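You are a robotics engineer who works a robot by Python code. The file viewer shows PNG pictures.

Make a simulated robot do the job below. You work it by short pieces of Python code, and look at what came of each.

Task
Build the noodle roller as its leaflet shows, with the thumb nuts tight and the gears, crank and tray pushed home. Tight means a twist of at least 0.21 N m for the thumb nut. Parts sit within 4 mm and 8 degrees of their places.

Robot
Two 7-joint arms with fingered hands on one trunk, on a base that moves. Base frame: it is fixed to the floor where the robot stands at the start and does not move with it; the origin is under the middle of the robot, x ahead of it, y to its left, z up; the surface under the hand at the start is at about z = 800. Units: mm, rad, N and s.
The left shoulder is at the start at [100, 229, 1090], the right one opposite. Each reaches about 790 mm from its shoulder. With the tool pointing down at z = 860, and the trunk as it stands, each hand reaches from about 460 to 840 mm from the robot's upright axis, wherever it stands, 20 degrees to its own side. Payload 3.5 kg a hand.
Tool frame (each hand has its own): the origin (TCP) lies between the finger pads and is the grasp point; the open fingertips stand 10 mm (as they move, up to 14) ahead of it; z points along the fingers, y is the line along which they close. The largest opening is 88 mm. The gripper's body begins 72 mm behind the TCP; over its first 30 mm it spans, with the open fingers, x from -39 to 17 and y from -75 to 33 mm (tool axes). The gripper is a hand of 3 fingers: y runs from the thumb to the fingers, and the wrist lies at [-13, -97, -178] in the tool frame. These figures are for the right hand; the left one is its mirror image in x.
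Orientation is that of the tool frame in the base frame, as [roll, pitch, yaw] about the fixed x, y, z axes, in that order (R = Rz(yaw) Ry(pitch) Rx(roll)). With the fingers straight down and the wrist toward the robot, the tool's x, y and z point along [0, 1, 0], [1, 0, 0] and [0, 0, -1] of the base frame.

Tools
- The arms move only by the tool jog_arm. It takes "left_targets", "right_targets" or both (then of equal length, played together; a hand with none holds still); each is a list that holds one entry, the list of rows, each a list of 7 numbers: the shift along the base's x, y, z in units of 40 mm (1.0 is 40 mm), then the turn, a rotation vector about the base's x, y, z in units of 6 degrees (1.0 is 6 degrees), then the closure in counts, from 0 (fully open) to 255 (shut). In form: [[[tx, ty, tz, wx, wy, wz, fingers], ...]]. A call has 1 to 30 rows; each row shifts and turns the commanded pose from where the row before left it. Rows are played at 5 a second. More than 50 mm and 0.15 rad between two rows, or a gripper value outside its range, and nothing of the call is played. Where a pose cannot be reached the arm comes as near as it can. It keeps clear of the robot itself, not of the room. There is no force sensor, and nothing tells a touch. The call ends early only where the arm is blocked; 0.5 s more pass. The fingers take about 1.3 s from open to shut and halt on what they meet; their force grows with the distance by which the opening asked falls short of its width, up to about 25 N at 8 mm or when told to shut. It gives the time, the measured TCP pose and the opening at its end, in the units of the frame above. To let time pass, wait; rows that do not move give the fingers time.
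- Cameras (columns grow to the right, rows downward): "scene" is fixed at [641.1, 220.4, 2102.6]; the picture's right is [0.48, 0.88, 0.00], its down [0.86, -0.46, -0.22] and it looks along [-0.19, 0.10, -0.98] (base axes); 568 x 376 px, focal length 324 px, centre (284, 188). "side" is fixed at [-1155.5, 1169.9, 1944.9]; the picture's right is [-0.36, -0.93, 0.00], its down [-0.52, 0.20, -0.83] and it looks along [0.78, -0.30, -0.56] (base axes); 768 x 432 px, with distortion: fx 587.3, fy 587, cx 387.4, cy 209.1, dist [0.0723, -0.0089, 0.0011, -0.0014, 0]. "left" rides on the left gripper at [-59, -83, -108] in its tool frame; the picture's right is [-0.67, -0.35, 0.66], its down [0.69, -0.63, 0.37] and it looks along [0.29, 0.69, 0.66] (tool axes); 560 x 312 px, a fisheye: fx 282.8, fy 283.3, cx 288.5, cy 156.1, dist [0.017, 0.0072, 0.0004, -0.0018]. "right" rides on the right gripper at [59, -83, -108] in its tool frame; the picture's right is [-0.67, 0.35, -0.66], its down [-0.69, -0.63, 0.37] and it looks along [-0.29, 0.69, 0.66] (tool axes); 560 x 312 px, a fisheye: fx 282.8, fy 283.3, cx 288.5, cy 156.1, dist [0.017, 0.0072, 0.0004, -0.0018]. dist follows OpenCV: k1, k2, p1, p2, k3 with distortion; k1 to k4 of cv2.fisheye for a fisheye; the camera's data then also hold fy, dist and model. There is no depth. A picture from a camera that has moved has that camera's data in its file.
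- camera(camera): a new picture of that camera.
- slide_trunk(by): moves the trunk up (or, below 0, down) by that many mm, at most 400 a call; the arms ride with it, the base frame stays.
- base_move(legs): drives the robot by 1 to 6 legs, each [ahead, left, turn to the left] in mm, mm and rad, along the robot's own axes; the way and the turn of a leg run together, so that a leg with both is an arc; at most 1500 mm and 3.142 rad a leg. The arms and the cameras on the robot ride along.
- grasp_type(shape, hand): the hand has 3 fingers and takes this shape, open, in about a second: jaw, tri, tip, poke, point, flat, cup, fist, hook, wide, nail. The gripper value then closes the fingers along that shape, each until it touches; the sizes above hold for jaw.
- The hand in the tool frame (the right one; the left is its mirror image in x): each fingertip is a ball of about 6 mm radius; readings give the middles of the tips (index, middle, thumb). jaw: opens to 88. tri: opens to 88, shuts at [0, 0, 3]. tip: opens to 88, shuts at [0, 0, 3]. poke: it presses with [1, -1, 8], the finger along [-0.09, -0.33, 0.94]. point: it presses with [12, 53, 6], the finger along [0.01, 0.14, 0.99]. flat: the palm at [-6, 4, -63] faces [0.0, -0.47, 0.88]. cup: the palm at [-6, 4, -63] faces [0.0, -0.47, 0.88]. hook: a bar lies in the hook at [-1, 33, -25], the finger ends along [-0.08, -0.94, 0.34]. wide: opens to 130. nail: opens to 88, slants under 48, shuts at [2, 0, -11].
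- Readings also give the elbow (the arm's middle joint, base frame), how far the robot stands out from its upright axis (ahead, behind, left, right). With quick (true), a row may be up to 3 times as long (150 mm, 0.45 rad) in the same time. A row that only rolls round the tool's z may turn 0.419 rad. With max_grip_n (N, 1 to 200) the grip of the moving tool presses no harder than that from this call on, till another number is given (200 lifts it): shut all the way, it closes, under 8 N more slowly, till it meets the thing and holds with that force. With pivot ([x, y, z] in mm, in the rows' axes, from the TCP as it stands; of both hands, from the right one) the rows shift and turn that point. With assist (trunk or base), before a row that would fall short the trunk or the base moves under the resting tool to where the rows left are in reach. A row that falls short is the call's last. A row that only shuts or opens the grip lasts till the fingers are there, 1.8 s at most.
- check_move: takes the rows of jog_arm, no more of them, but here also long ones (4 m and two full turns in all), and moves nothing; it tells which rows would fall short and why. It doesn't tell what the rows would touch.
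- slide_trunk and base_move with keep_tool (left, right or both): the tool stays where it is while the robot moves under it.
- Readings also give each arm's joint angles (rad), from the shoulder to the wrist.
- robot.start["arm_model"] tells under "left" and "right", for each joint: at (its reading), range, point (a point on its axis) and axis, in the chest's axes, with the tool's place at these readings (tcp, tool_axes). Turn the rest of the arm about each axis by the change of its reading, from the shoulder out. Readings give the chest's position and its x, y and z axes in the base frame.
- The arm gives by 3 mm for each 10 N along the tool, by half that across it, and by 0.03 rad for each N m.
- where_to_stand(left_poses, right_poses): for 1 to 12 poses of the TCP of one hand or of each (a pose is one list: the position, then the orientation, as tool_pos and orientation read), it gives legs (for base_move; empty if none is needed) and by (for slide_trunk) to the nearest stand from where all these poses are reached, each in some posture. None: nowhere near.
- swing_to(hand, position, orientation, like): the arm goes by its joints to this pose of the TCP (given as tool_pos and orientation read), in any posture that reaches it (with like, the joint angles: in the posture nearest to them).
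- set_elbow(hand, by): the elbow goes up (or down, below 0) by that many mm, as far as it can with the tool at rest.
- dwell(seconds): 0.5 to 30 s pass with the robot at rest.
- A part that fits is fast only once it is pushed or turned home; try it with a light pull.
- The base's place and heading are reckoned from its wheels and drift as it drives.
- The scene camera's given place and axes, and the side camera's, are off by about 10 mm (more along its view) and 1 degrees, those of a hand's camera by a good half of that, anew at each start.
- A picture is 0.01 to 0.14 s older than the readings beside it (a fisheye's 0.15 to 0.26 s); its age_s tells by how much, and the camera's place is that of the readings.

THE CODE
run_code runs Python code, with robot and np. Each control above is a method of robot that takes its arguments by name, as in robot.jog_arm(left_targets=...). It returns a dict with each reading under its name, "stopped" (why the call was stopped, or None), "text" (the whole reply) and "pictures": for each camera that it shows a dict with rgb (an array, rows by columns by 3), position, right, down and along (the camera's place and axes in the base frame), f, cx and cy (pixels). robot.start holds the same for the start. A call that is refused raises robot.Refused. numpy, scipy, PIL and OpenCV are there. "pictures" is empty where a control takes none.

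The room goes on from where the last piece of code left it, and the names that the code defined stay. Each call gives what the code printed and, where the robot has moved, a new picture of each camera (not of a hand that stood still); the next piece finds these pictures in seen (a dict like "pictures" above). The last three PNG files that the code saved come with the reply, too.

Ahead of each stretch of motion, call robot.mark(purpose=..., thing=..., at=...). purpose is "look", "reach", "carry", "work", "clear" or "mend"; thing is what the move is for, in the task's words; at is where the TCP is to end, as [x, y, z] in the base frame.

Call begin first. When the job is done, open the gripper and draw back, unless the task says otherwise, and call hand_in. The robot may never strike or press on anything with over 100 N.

Request:
begin()

```text
The code runs in /workdir/runs/start0.
time_s: 0.0
left_tool_pos: [214.6, 562.6, 1094.4]
left_orientation: [-3.14, 0.002, 1.57]
left_width: 87.9
left_shape: jaw
left_fingertips: [[-4.3, 49.4, 2.0], [8.6, 50.2, 2.9], [0.5, -49.7, 1.3]]
left_joint angles: [2.597, 0.852, 1.368, 1.89, 0.48, 2.248, 0.089]
left_elbow: [279.8, 340.6, 1305.5]
right_tool_pos: [442.6, -316.3, 1039.4]
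right_orientation: [-3.14, 0.0, 1.572]
right_width: 87.5
right_shape: jaw
right_fingertips: [[5.4, 49.0, 1.9], [-8.3, 49.4, 3.3], [-0.2, -49.9, 1.0]]
right_joint angles: [1.346, 1.953, -0.668, 2.281, -1.934, 1.459, -2.691]
right_elbow: [130.0, -517.0, 1178.0]
trunk travel left (down, up): [-150.0, 305.0]
robot x, y, heading: [-1.9, 1.0, -0.001]
stands out: [507.0, 234.0, 625.0, 592.0]
chest position: [45.5, 1.4, 1067.1]
chest axes: [[0.9697, 0.0, -0.2444], [0.0, 1.0, 0.0], [0.2444, 0.0, 0.9697]]
at 0 s; pictures: scene, right, left, side
```

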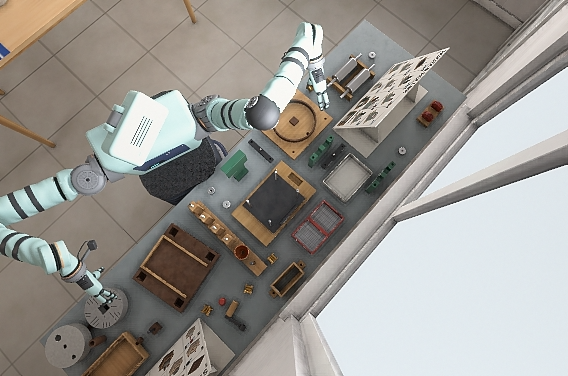

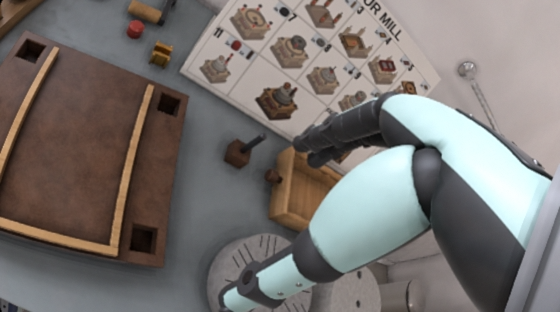

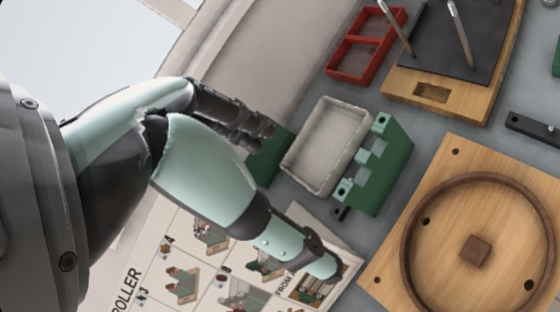

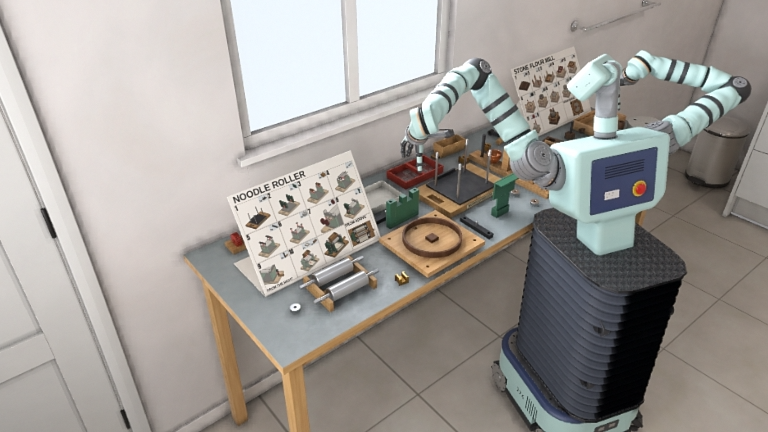

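```python
import cv2, os
from PIL import Image
print(os.getcwd())
S=robot.start
print(S.keys())
for k,v in S['pictures'].items():
    print(k,{a:(b if a!='rgb' else b.shape) for a,b in v.items()})
print(S['arm_model'])
def crop(p,x0,y0,x1,y1,s,name):
    im=p['rgb'] if isinstance(p,dict) else p
    c=cv2.resize(np.ascontiguousarray(im[y0:y1,x0:x1]),None,fx=s,fy=s,interpolation=cv2.INTER_CUBIC)
    Image.fromarray(c).save(name)
P0=S['pictures']
crop(P0['side'],220,140,390,300,7,'a.png')
crop(P0['scene'],170,20,470,320,4,'b.png')
crop(P0['side'],270,120,560,330,5,'c.png')
```

```text
/workdir/runs/start0
dict_keys(['stopped', 'text', 'time_s', 'left_tool_pos', 'left_orientation', 'left_width', 'left_shape', 'left_fingertips', 'left_joint angles', 'left_elbow', 'right_tool_pos', 'right_orientation', 'right_width', 'right_shape', 'right_fingertips', 'right_joint angles', 'right_elbow', 'trunk travel left (down, up)', 'robot x, y, heading', 'stands out', 'chest position', 'chest axes', 'pictures', 'arm_model'])
scene {'position': array([ 641.1,  220.4, 2102.6]), 'right': array([0.4766, 0.8791, 0.    ]), 'down': array([ 0.8575, -0.4649, -0.2202]), 'along': array([-0.1936,  0.1049, -0.9755]), 'f': 324.4, 'cx': 284.0, 'cy': 188.0, 'age_s': 0.127, 'rgb': (376, 568, 3)}
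right {'position': array([ 359.8, -257.7, 1148.7]), 'right': array([ 0.3476, -0.6702,  0.6558]), 'down': array([-0.6303, -0.6849, -0.3657]), 'along': array([ 0.6941, -0.2862, -0.6605]), 'f': 282.8, 'cx': 288.5, 'cy': 156.1, 'fy': 283.3, 'dist': array([ 0.017 ,  0.0072,  0.0004, -0.0018]), 'model': 'fisheye', 'age_s': 0.171, 'rgb': (312, 560, 3)}
left {'position': array([ 131.8,  503. , 1202.3]), 'right': array([-0.3482, -0.6712, -0.6544]), 'down': array([-0.6301,  0.6844, -0.3667]), 'along': array([ 0.694 ,  0.2846, -0.6613]), 'f': 282.8, 'cx': 288.5, 'cy': 156.1, 'fy': 283.3, 'dist': array([ 0.017 ,  0.0072,  0.0004, -0.0018]), 'model': 'fisheye', 'age_s': 0.203, 'rgb': (312, 560, 3)}
side {'position': array([-1155.5,  1169.9,  1944.9]), 'right': array([-0.3578, -0.9338,  0.    ]), 'down': array([-0.5208,  0.1995, -0.8301]), 'along': array([ 0.7751, -0.297 , -0.5577]), 'f': 587.3, 'cx': 387.4, 'cy': 209.1, 'fy': 587.0, 'dist': array([ 0.0723, -0.0089,  0.0011, -0.0014,  0.    ]), 'model': 'radial', 'age_s': 0.13, 'rgb': (432, 768, 3)}
{'left': {'at': [2.59722, 0.8519, 1.36834, 1.88984, 0.47909, 2.24798, 0.08814], 'range': [[-1.15192, 2.96706], [-0.40143, 2.56563], [-2.56563, 2.56563], [0.03491, 2.51327], [-2.86234, 2.86234], [-2.86234, 2.86234], [-3.00197, 3.00197]], 'point': [[36.9, 173.0, 0.7], [47.1, 229.5, 36.0], [86.8, 255.3, 113.0], [166.6, 341.3, 290.4], [124.0, 426.9, 282.2], [16.5, 574.9, 216.4], [59.4, 574.9, 182.0]], 'axis': [[0.0008, -0.9553, -0.2955], [-0.8568, -0.1531, 0.4924], [-0.4387, -0.2855, -0.8521], [-0.7848, -0.3402, 0.5181], [0.5533, -0.7612, 0.3383], [-0.4378, -0.8626, 0.2537], [-0.7797, 0.0, 0.6261]], 'slides': [False, False, False, False, False, False, False], 'tcp': [154.1, 562.2, 67.9], 'tool_axes': [[0.0, 1.0, 0.0], [0.9693, 0.0, 0.2459], [0.2459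, 0.0, -0.9693]]}, 'right': {'at': [1.3453, 1.9532, -0.66776, 2.28062, -1.93417, 1.4584, -2.69147], 'range': [[-1.15192, 2.96706], [-0.40143, 2.56563], [-2.56563, 2.56563], [0.03491, 2.51327], [-2.86234, 2.86234], [-2.86234, 2.86234], [-3.00197, 3.00197]], 'point': [[36.9, -173.0, 0.7], [56.3, -235.9, 15.5], [49.0, -321.4, 43.7], [54.3, -517.0, 127.2], [125.7, -469.2, 169.8], [250.3, -329.1, 221.2], [293.2, -329.1, 186.8]], 'axis': [[-0.0008, -0.9553, 0.2955], [-0.2211, -0.288, -0.9318], [-0.081, -0.9467, 0.3119], [-0.6262, 0.2918, 0.723], [0.641, 0.7206, 0.2644], [0.1541, 0.7797, -0.6069], [0.7797, 0.0001, -0.6261]], 'slides': [False, False, False, False, False, False, False], 'tcp': [388.0, -316.4, 72.7], 'tool_axes': [[-0.0001, 1.0, 0.0], [0.9693, 0.0001, 0.2459], [0.2459, 0.0, -0.9693]]}}
at 0 s; pictures: a.png, b.png, c.png
```

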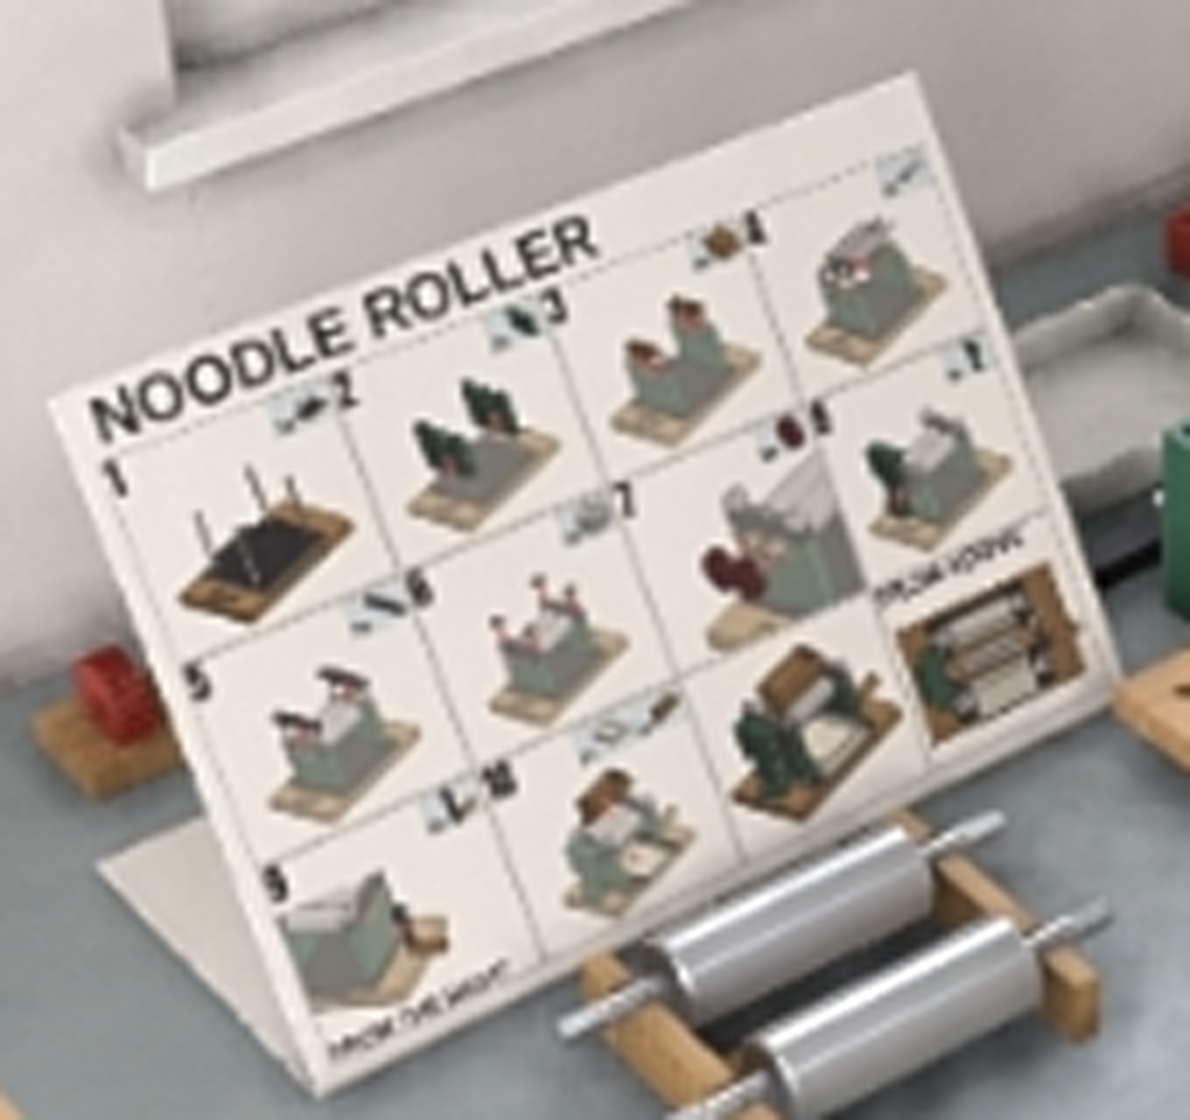

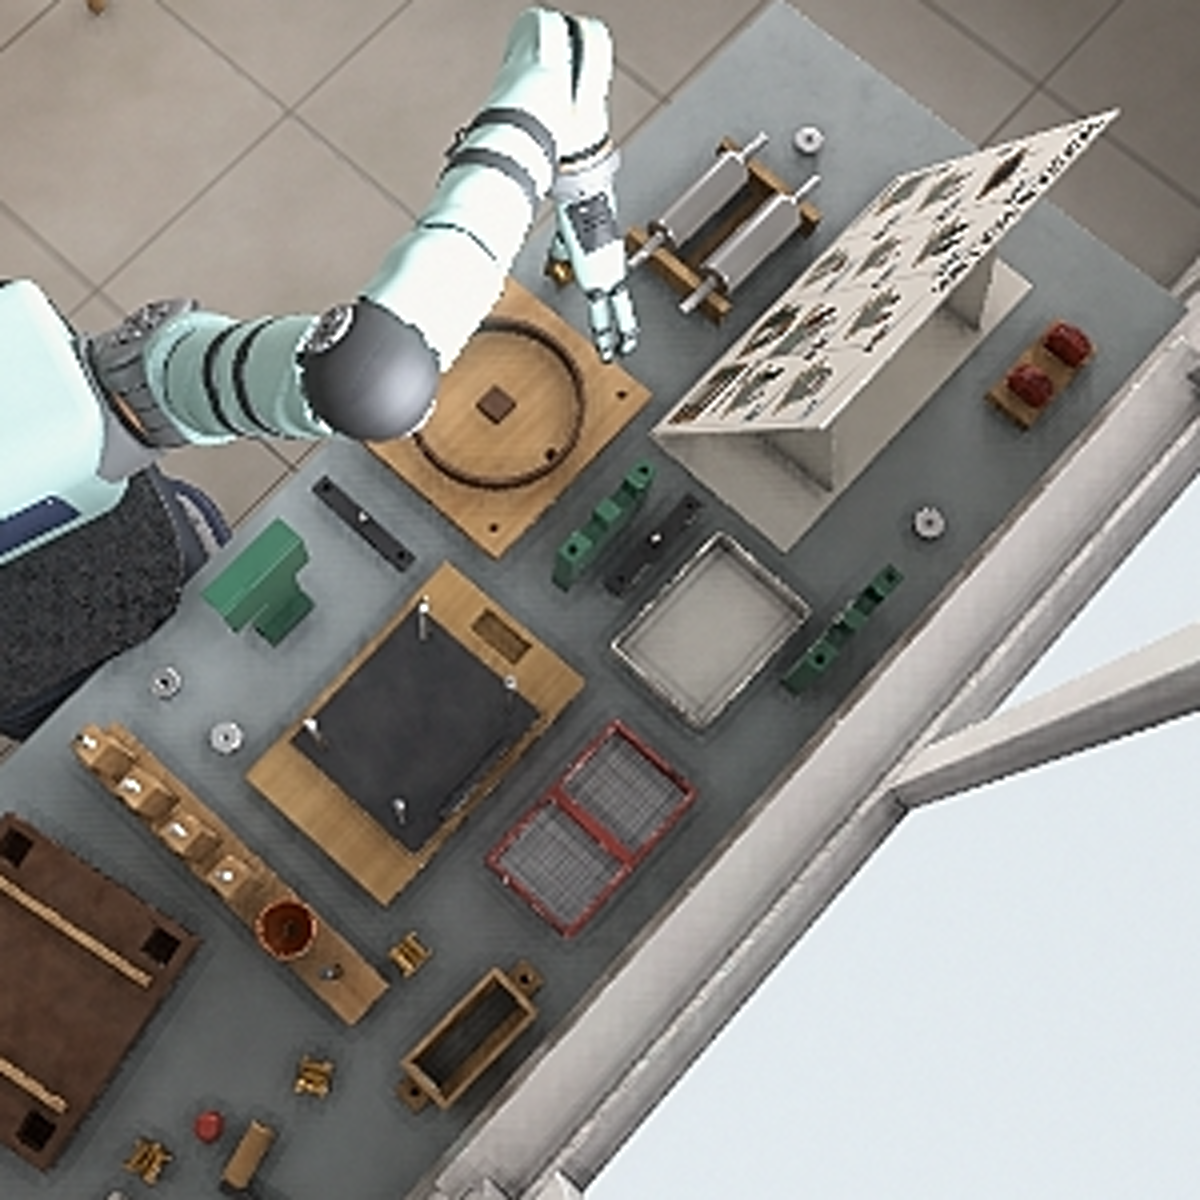

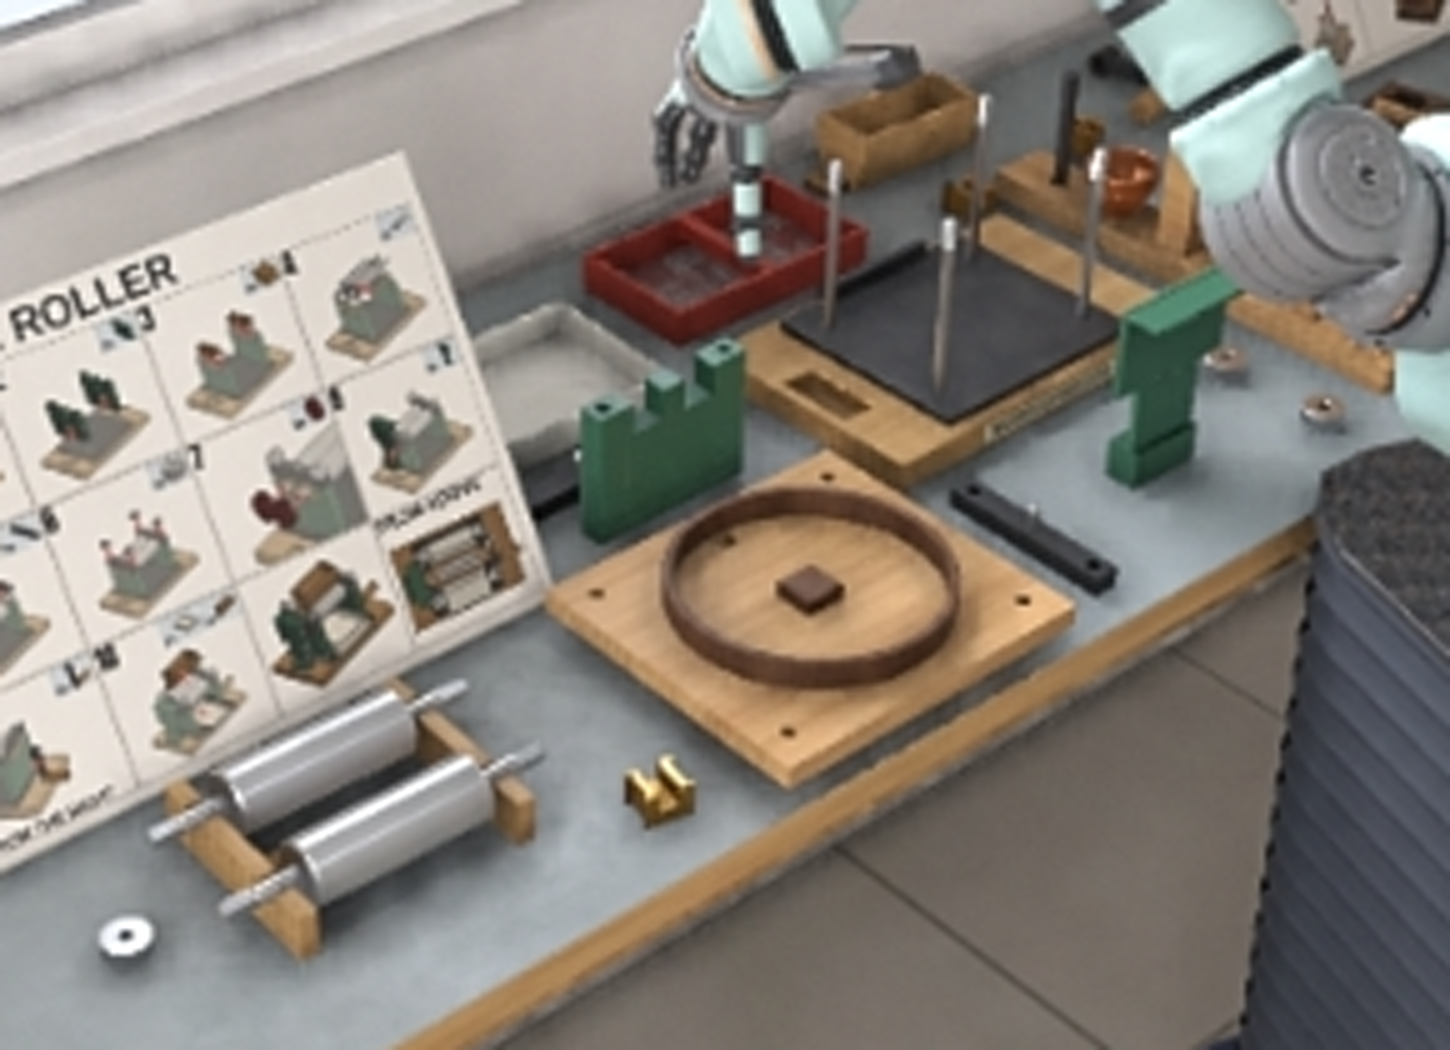

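```python
from scipy.spatial.transform import Rotation as Rot
from PIL import ImageDraw
def camR(p): return np.array([p['right'],p['down'],p['along']],float)
def proj(p,X):
    X=np.atleast_2d(np.array(X,float))
    c=(X-np.array(p['position']))@camR(p).T
    fx=p['f'];fy=p.get('fy',fx);m=p.get('model')
    if m=='fisheye':
        r=np.hypot(c[:,0],c[:,1]);th=np.arctan2(r,c[:,2]);k=p['dist']
        td=th*(1+k[0]*th**2+k[1]*th**4+k[2]*th**6+k[3]*th**8)
        s=td/np.maximum(r,1e-9)
        x=c[:,0]*s;y=c[:,1]*s
    else:
        x=c[:,0]/c[:,2];y=c[:,1]/c[:,2]
        if m=='radial':
            k1,k2,p1,p2,k3=p['dist'];r2=x*x+y*y;g=1+k1*r2+k2*r2*r2+k3*r2**3
            x,y=x*g+2*p1*x*y+p2*(r2+2*x*x),y*g+p1*(r2+2*y*y)+2*p2*x*y
    return np.stack([p['cx']+fx*x,p['cy']+fy*y],1)
def ray(p,uv):
    uv=np.atleast_2d(np.array(uv,float))
    fx=p['f'];fy=p.get('fy',fx);m=p.get('model')
    x=(uv[:,0]-p['cx'])/fx;y=(uv[:,1]-p['cy'])/fy
    if m=='fisheye':
        td=np.hypot(x,y);k=p['dist'];th=td.copy()
        for i in range(20):
            th=td/(1+k[0]*th**2+k[1]*th**4+k[2]*th**6+k[3]*th**8)
        s=np.sin(th)/np.maximum(td,1e-9)
        c=np.stack([x*s,y*s,np.cos(th)],1)
    else:
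        if m=='radial':
            k1,k2,p1,p2,k3=p['dist'];x0,y0=x.copy(),y.copy()
            for i in range(20):
                r2=x*x+y*y;g=1+k1*r2+k2*r2*r2+k3*r2**3
                x,y=(x0-2*p1*x*y-p2*(r2+2*x*x))/g,(y0-p1*(r2+2*y*y)-2*p2*x*y)/g
        c=np.stack([x,y,np.ones_like(x)],1)
    d=c@camR(p)
    return d/np.linalg.norm(d,axis=1,keepdims=True)
def onz(p,uv,z):
    d=ray(p,uv);o=np.array(p['position']);t=(z-o[2])/d[:,2]
    return (o+d*t[:,None]).squeeze()
def tri(*obs):
    A=np.zeros((3,3));b=np.zeros(3);L=[]
    for p,uv in obs:
        d=ray(p,uv)[0];o=np.array(p['position']);M=np.eye(3)-np.outer(d,d);A+=M;b+=M@o;L.append((M,o))
    X=np.linalg.solve(A,b)
    return X,[round(float(np.linalg.norm(M@(X-o))),1) for M,o in L]
def warp(p,O,U,V,w,h):
    # pixel (i,j) <- O+i*U+j*V
    i,j=np.meshgrid(np.arange(w),np.arange(h))
    X=np.array(O,float)+i.reshape(-1,1)*np.array(U,float)+j.reshape(-1,1)*np.array(V,float)
    uv=proj(p,X).astype(np.float32).reshape(h,w,2)
    return cv2.remap(p['rgb'],uv[...,0],uv[...,1],cv2.INTER_CUBIC)
def top(p,z,x0,x1,y0,y1,s,name=None,grid=50):
    # up = +x, left = +y
    w=int((y1-y0)*s);h=int((x1-x0)*s)
    im=Image.fromarray(warp(p,[x1,y1,z],[0,-1/s,0],[-1/s,0,0],w,h))
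    d=ImageDraw.Draw(im,'RGBA')
    if grid:
        for x in range(int(np.ceil(x0/grid))*grid,int(x1)+1,grid):
            d.line([0,(x1-x)*s,w,(x1-x)*s],fill=(0,255,255,70));d.text((2,(x1-x)*s),str(x),fill=(255,255,0))
        for y in range(int(np.ceil(y0/grid))*grid,int(y1)+1,grid):
            d.line([(y1-y)*s,0,(y1-y)*s,h],fill=(0,255,255,70));d.text(((y1-y)*s+2,2),str(y),fill=(255,255,0))
    if name: im.save(name)
    return im
top(P0['scene'],800,150,950,-100,1100,1.4,'a.png')
top(P0['scene'],800,150,950,-900,300,1.4,'b.png')
crop(P0['left'],0,0,560,312,3,'c.png')
```

```text
at 0 s; pictures: a.png, b.png, c.png
```

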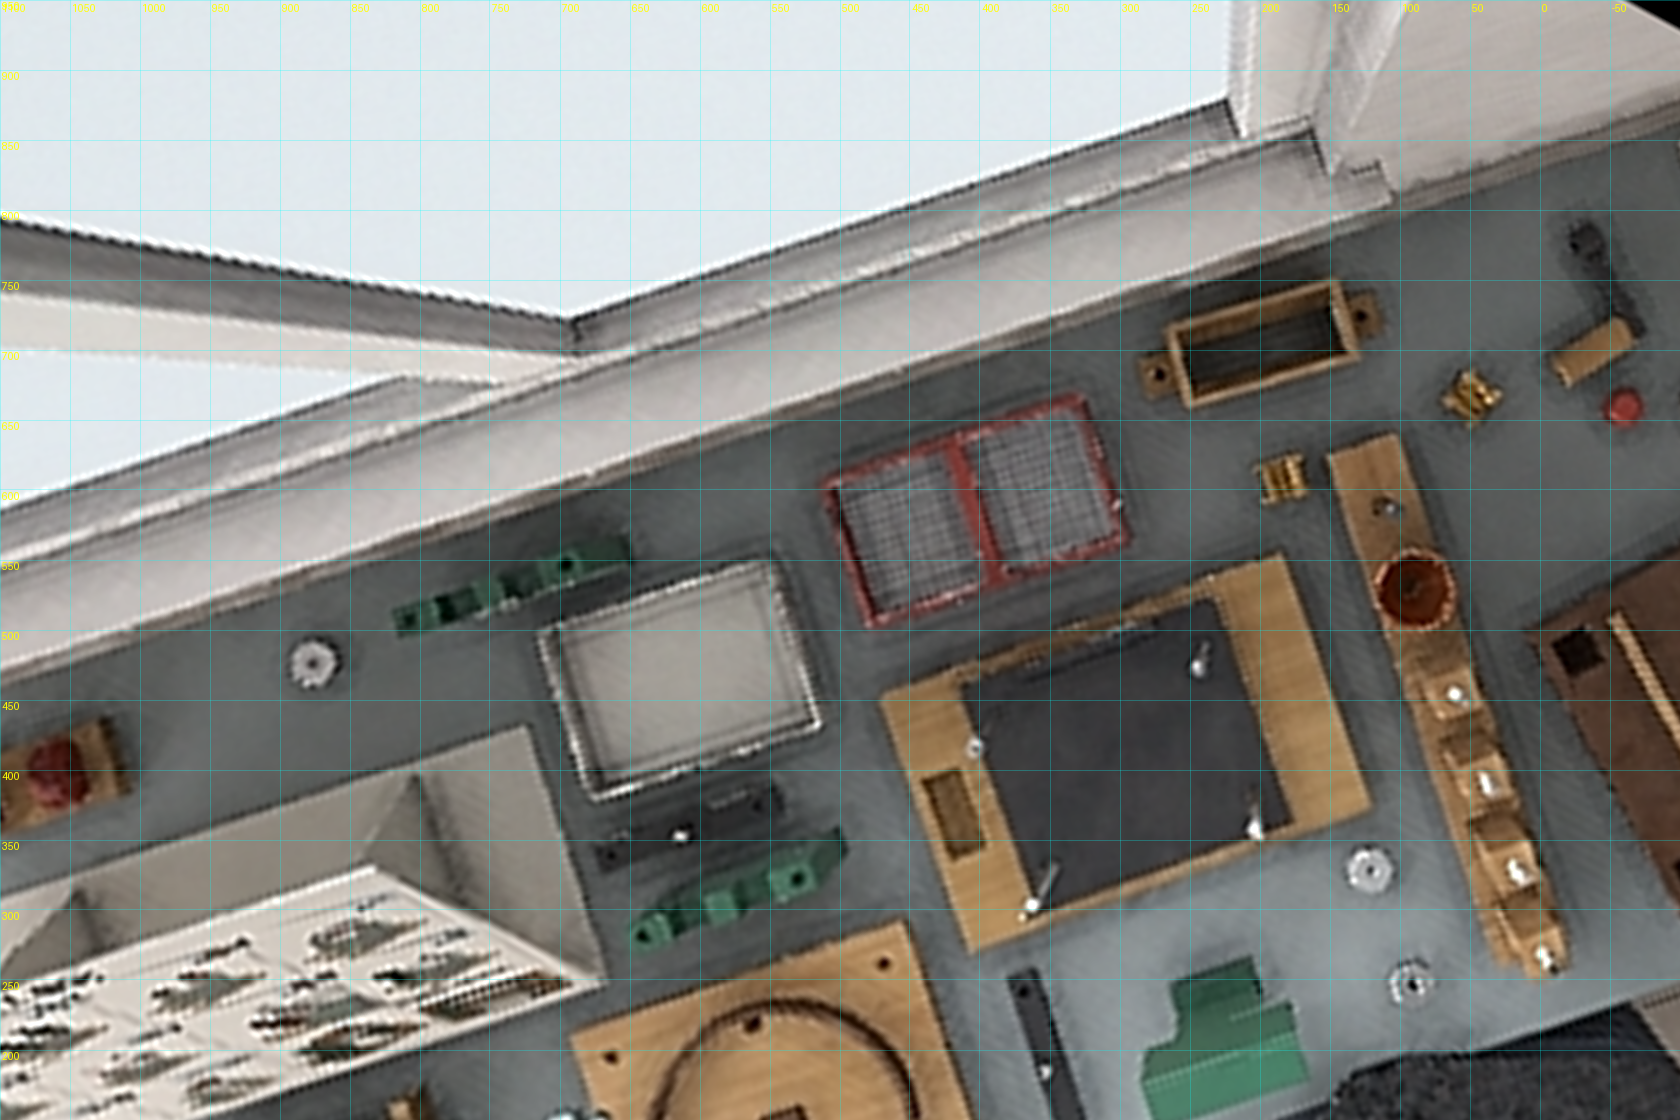

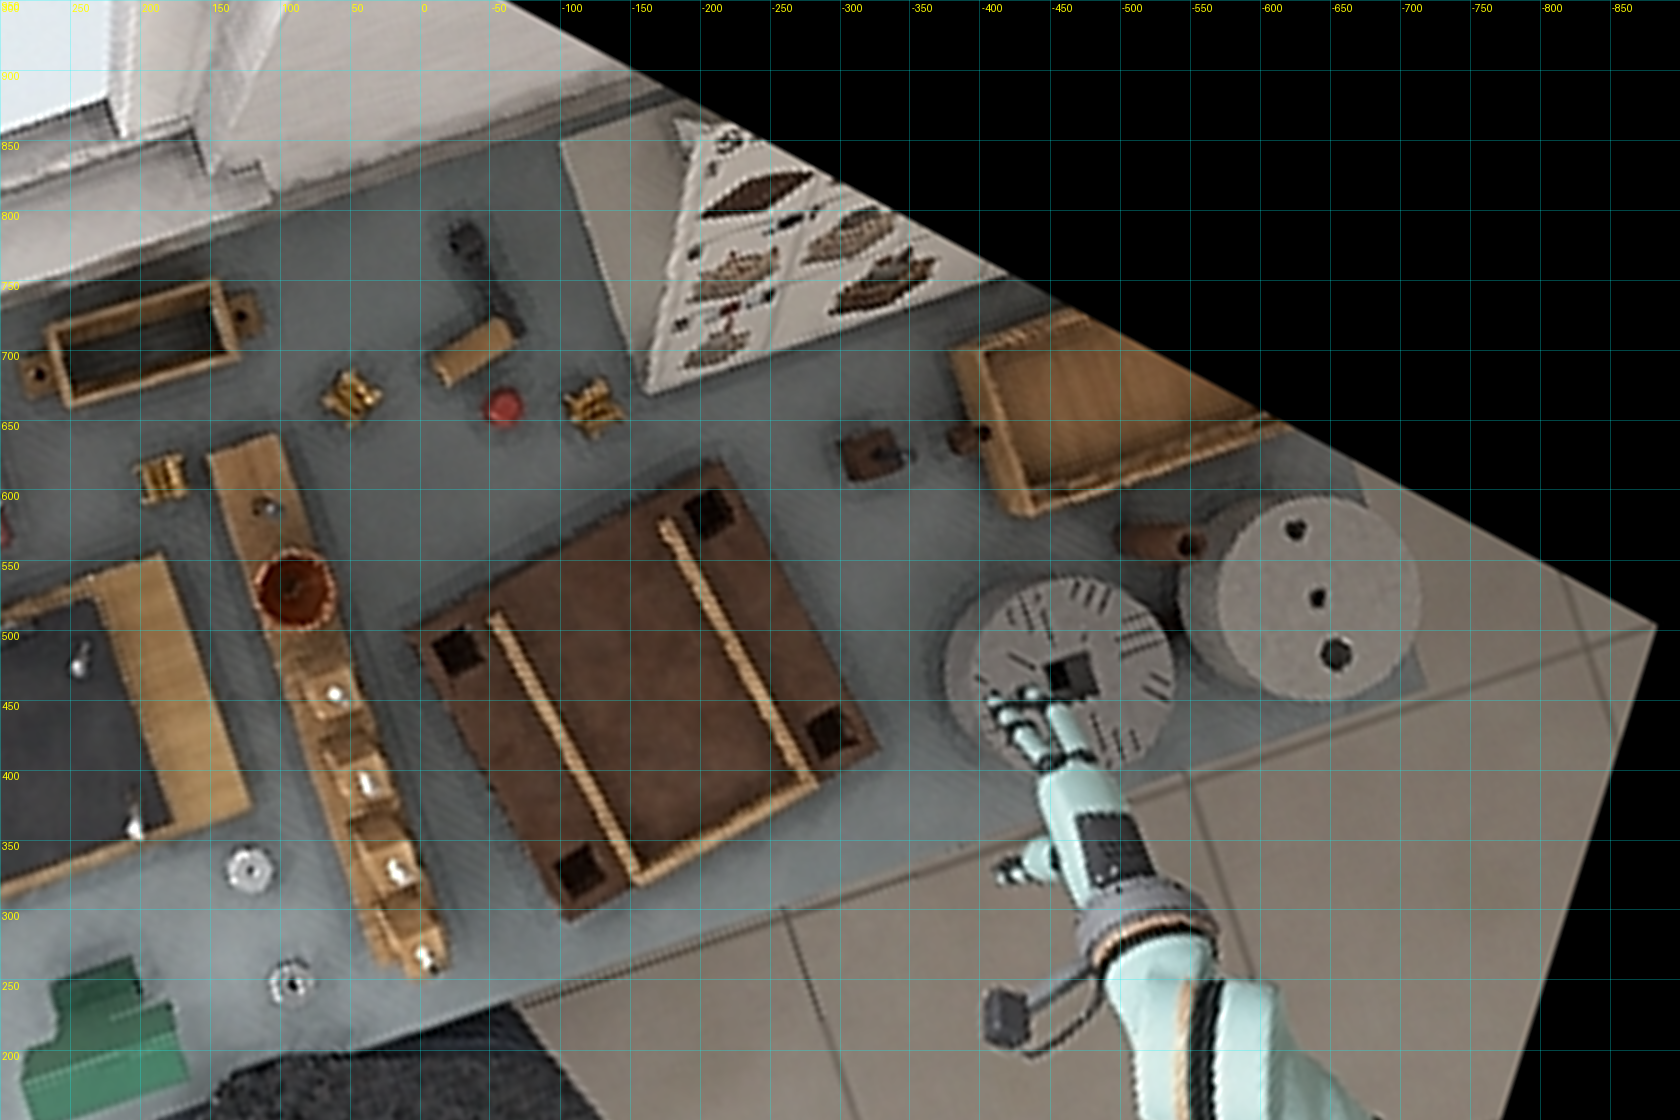

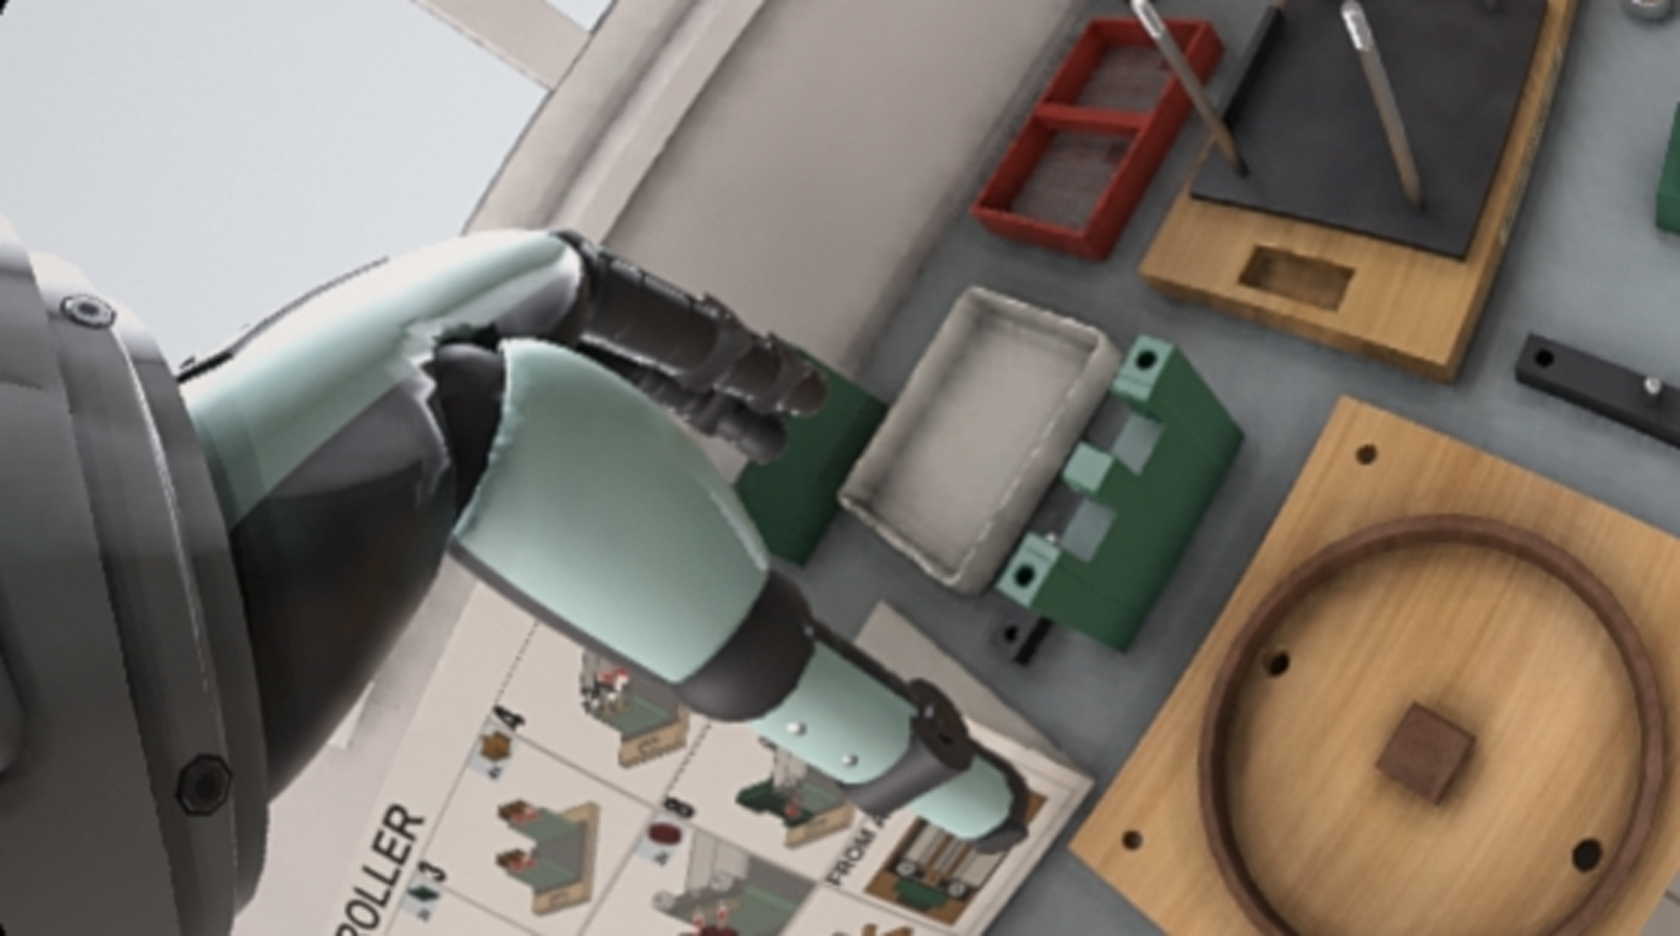

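```python
TA=np.radians(18.7)
U=np.array([np.cos(TA),np.sin(TA),0]);V=np.array([-np.sin(TA),np.cos(TA),0]);Z=np.array([0,0,1.])
def T(u,v,z): return u*U+v*V+z*Z
def toT(X): X=np.array(X,float); return np.stack([X@U,X@V,X@Z],-1)
def topT(p,z,x0,x1,y0,y1,s,name=None,grid=50):
    w=int((y1-y0)*s);h=int((x1-x0)*s)
    im=Image.fromarray(warp(p,T(x1,y1,z),-V/s,-U/s,w,h))
    d=ImageDraw.Draw(im,'RGBA')
    if grid:
        for x in range(int(np.ceil(x0/grid))*grid,int(x1)+1,grid):
            d.line([0,(x1-x)*s,w,(x1-x)*s],fill=(0,255,255,60));d.text((2,(x1-x)*s),str(x),fill=(255,255,0))
        for y in range(int(np.ceil(y0/grid))*grid,int(y1)+1,grid):
            d.line([(y1-y)*s,0,(y1-y)*s,h],fill=(0,255,255,60));d.text(((y1-y)*s+2,2),str(y),fill=(255,255,0))
    if name: im.save(name)
    return im
topT(P0['scene'],800,-150,950,-900,1200,0.85,'a.png',100)
topT(P0['side'],800,-150,950,-900,1200,0.85,'b.png',100)
crop(P0['side'],400,120,768,432,4,'c.png')
```

```text
at 0 s; pictures: a.png, b.png, c.png
```

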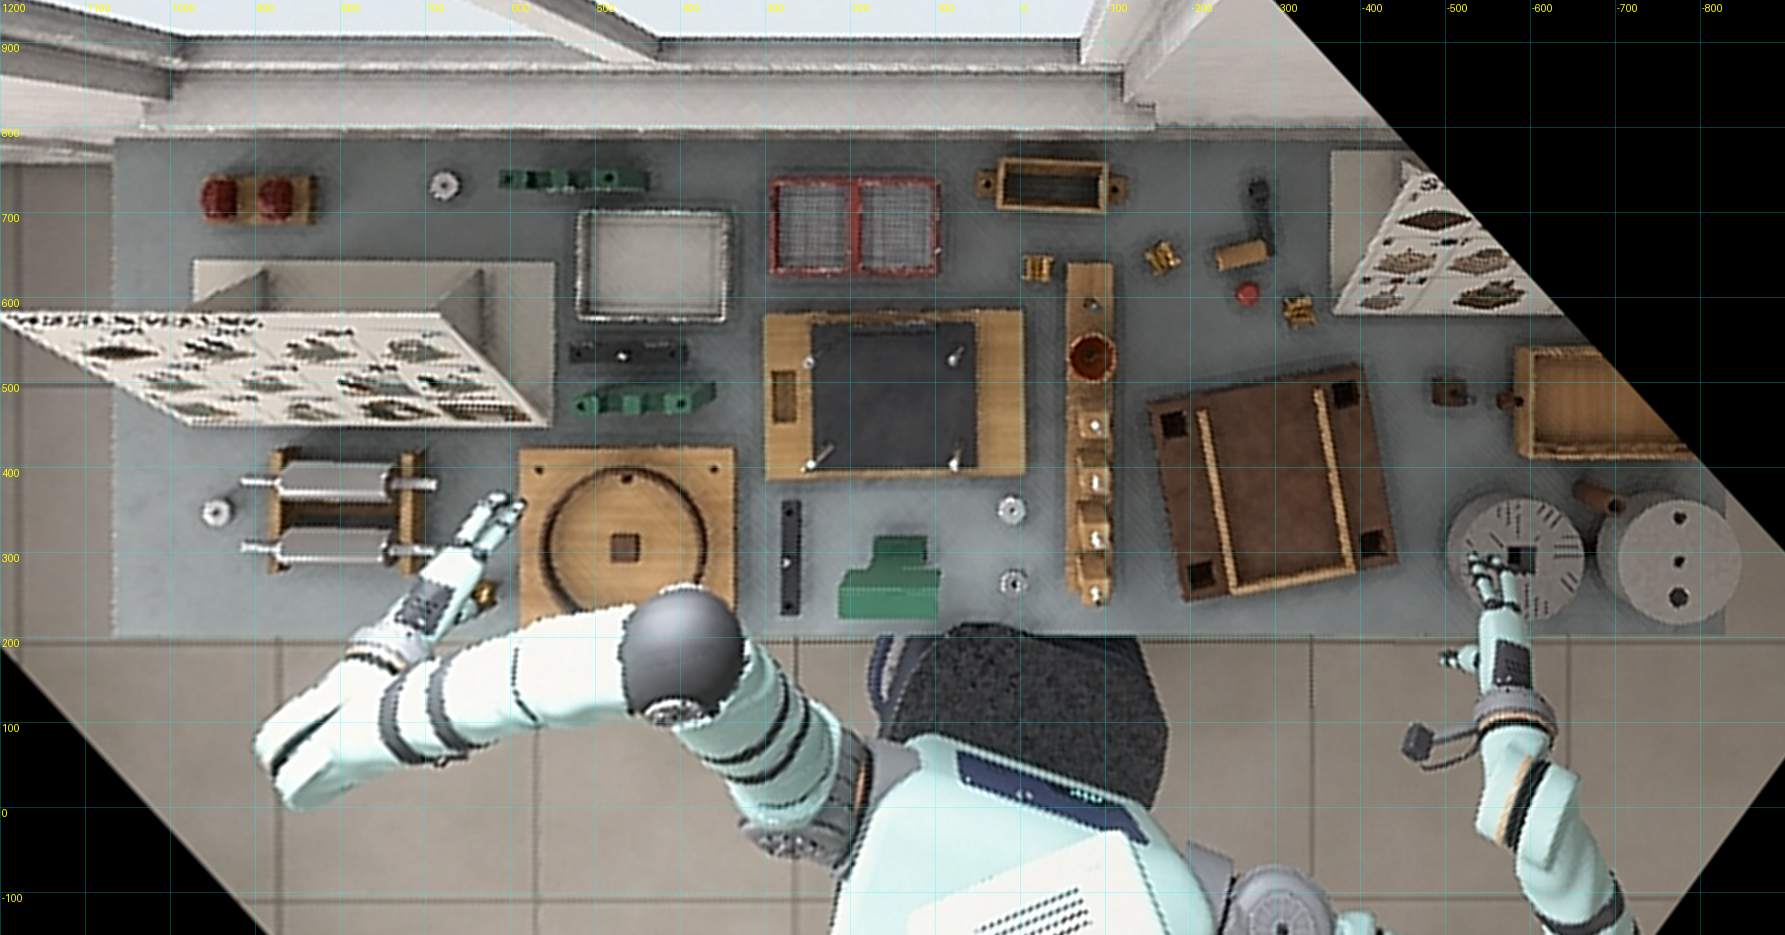

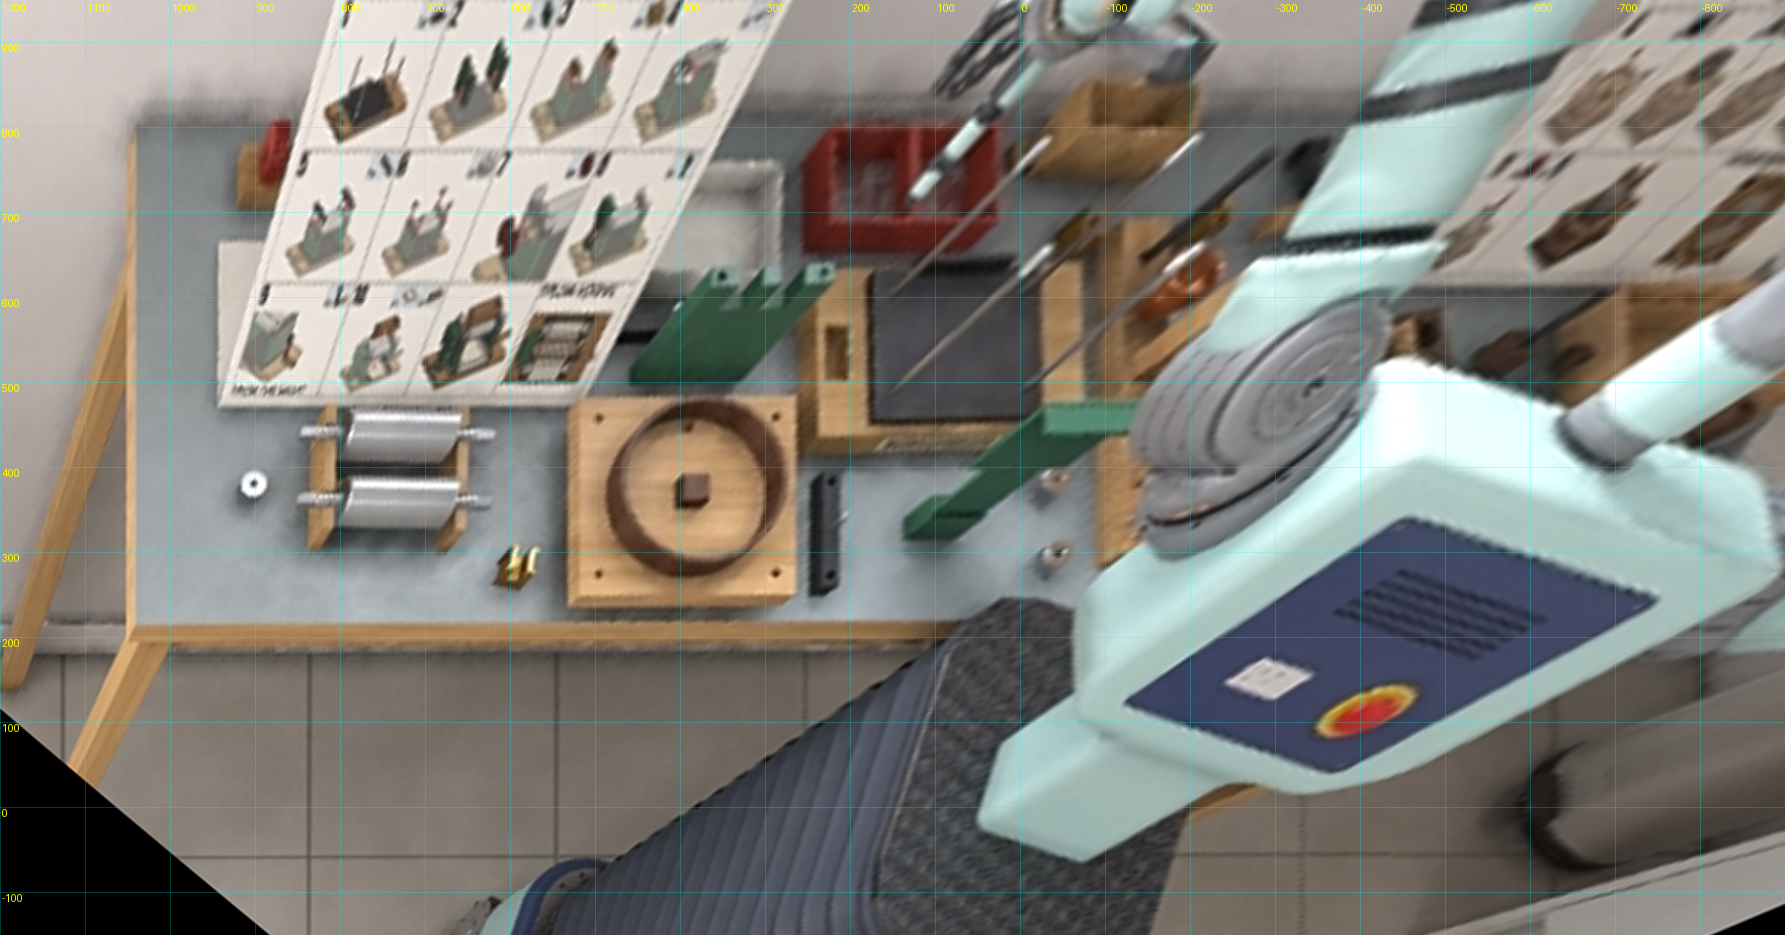

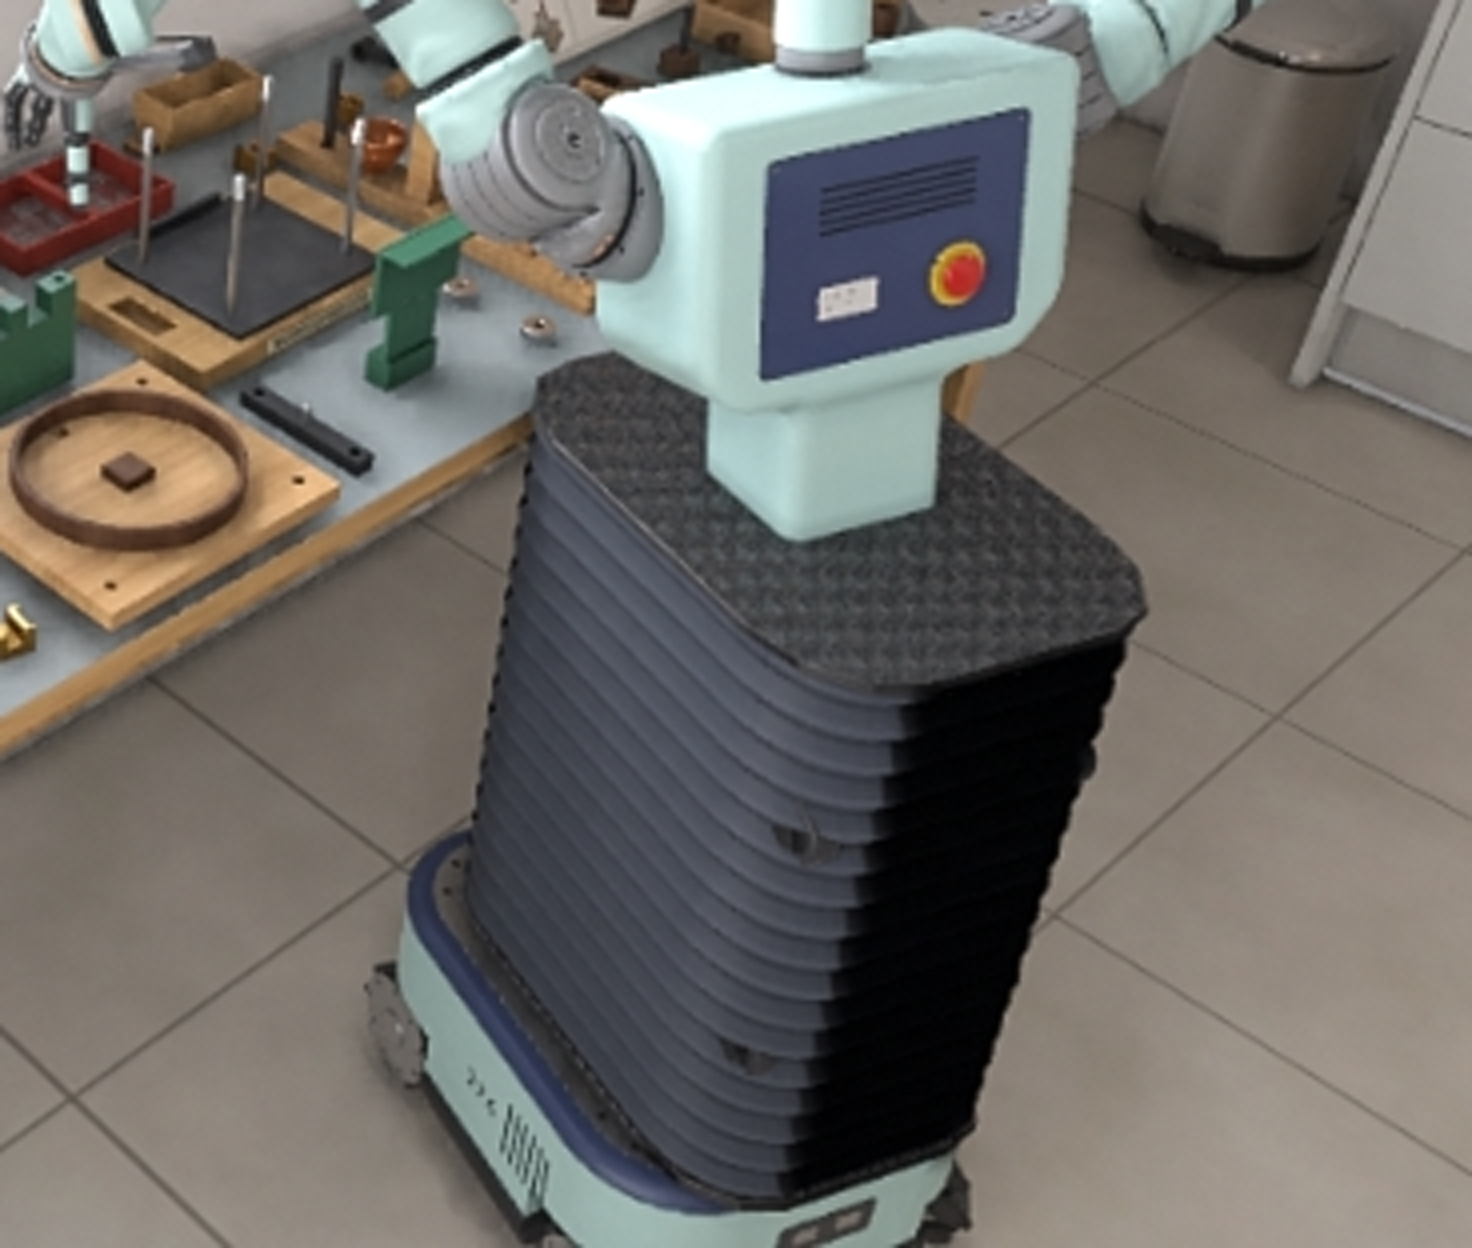

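```python
def cpx(x,y,x0,y0,s): return ((x+.5)/s-.5+x0,(y+.5)/s-.5+y0)
sc,sd=P0['scene'],P0['side']
pairs={'TL':(cpx(1118,108,170,20,4),cpx(48,397,220,140,7)),
'TR':(cpx(828,428,170,20,4),cpx(913,70,220,140,7)),
'BR':(cpx(652,436,170,20,4),cpx(1122,690,220,140,7)),
'BL':(cpx(900,175,170,20,4),cpx(318,1100,220,140,7)),
'rodFL':(cpx(424,604,170,20,4),cpx(950,222,270,120,5)),
'rodBL':(cpx(511,683,170,20,4),cpx(836,163,270,120,5)),
'rodBR':(cpx(400,805,170,20,4),cpx(985,98,270,120,5)),
'rodFR':(cpx(310,726,170,20,4),cpx(1100,152,270,120,5)),
'nut':(cpx(808,138,170,20,4),cpx(126,935,270,120,5)),
'tabFL':(cpx(778,0,170,20,4),(283,367)),
}
for k,(a,b) in pairs.items():
    X,e=tri((sc,a),(sd,b));print(k,toT(X).round(0),e)
AM=S['arm_model']
def fk(hand,q,chest=None,all=False):
    m=AM[hand];R=np.eye(3);t=np.zeros(3);pts=[];axs=[]
    for i in range(7):
        a=np.array(m['axis'][i]);a/=np.linalg.norm(a);p=np.array(m['point'][i])
        pts.append(R@p+t);axs.append(R@a)
        Ri=Rot.from_rotvec(a*(q[i]-m['at'][i])).as_matrix()
        t=R@(p-Ri@p)+t;R=R@Ri
    pos=R@np.array(m['tcp'])+t;Rt=R@np.array(m['tool_axes']).T
    cp,cR=chest
    if all: return cR@pos+cp,cR@Rt,np.array(pts)@cR.T+cp,np.array(axs)@cR.T
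    return cR@pos+cp,cR@Rt
def chest_of(r): return np.array(r['chest position']),np.array(r['chest axes']).T
def Rof(r,h): return Rot.from_euler('xyz',r[h+'_orientation']).as_matrix()
for h in ['left','right']:
    p,R,pts,ax=fk(h,S[h+'_joint angles'],chest_of(S),True);print(p,S[h+'_tool_pos']);print(R.round(3));print(pts.round(0))
import inspect
print([a for a in dir(robot) if not a.startswith('_')])
print(S['text'])
```

```text
TL [ 601.  954. 1080.] [1.9, 1.9]
TR [ 603.  537. 1081.] [3.7, 3.7]
BR [455. 540. 824.] [3.2, 3.2]
BL [453. 958. 823.] [5.6, 5.6]
rodFL [438. 212. 983.] [3.4, 3.4]
rodBL [545. 213. 983.] [2.1, 2.1]
rodBR [547.  67. 985.] [3.2, 3.2]
rodFR [441.  64. 983.] [3.4, 3.4]
nut [353. 920. 833.] [2.9, 2.9]
tabFL [ 208. 1047.  815.] [4.1, 4.1]
[ 211.52901878  563.70395829 1095.34086201] [214.6, 562.6, 1094.4]
[[-0.001  1.     0.002]
 [ 1.     0.001  0.   ]
 [ 0.     0.002 -1.   ]]
[[  81.  174. 1059.]
 [ 100.  231. 1090.]
 [ 157.  257. 1155.]
 [ 278.  343. 1308.]
 [ 235.  428. 1310.]
 [ 114.  576. 1273.]
 [ 148.  576. 1229.]]
[ 439.37548749 -314.81546581 1042.77998824] [442.6, -316.3, 1039.4]
[[ 0.     1.     0.001]
 [ 1.    -0.     0.   ]
 [ 0.     0.001 -1.   ]]
[[  81. -172. 1059.]
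 [ 104. -234. 1068.]
 [ 104. -320. 1098.]
 [ 129. -516. 1177.]
 [ 209. -468. 1201.]
 [ 342. -328. 1220.]
 [ 375. -328. 1177.]]
['Refused', 'start']
time_s: 0.0
left_tool_pos: [214.6, 562.6, 1094.4]
left_orientation: [-3.14, 0.002, 1.57]
left_width: 87.9
left_shape: jaw
left_fingertips: [[-4.3, 49.4, 2.0], [8.6, 50.2, 2.9], [0.5, -49.7, 1.3]]
left_joint angles: [2.597, 0.852, 1.368, 1.89, 0.48, 2.248, 0.089]
left_elbow: [279.8, 340.6, 1305.5]
right_tool_pos: [442.6, -316.3, 1039.4]
right_orientation: [-3.14, 0.0, 1.572]
right_width: 87.5
right_shape: jaw
right_fingertips: [[5.4, 49.0, 1.9], [-8.3, 49.4, 3.3], [-0.2, -49.9, 1.0]]
right_joint angles: [1.346, 1.953, -0.668, 2.281, -1.934, 1.459, -2.691]
right_elbow: [130.0, -517.0, 1178.0]
trunk travel left (down, up): [-150.0, 305.0]
robot x, y, heading: [-1.9, 1.0, -0.001]
stands out: [507.0, 234.0, 625.0, 592.0]
chest position: [45.5, 1.4, 1067.1]
chest axes: [[0.9697, 0.0, -0.2444], [0.0, 1.0, 0.0], [0.2444, 0.0, 0.9697]]
at 0 s; pictures: none, as the robot has not moved
```

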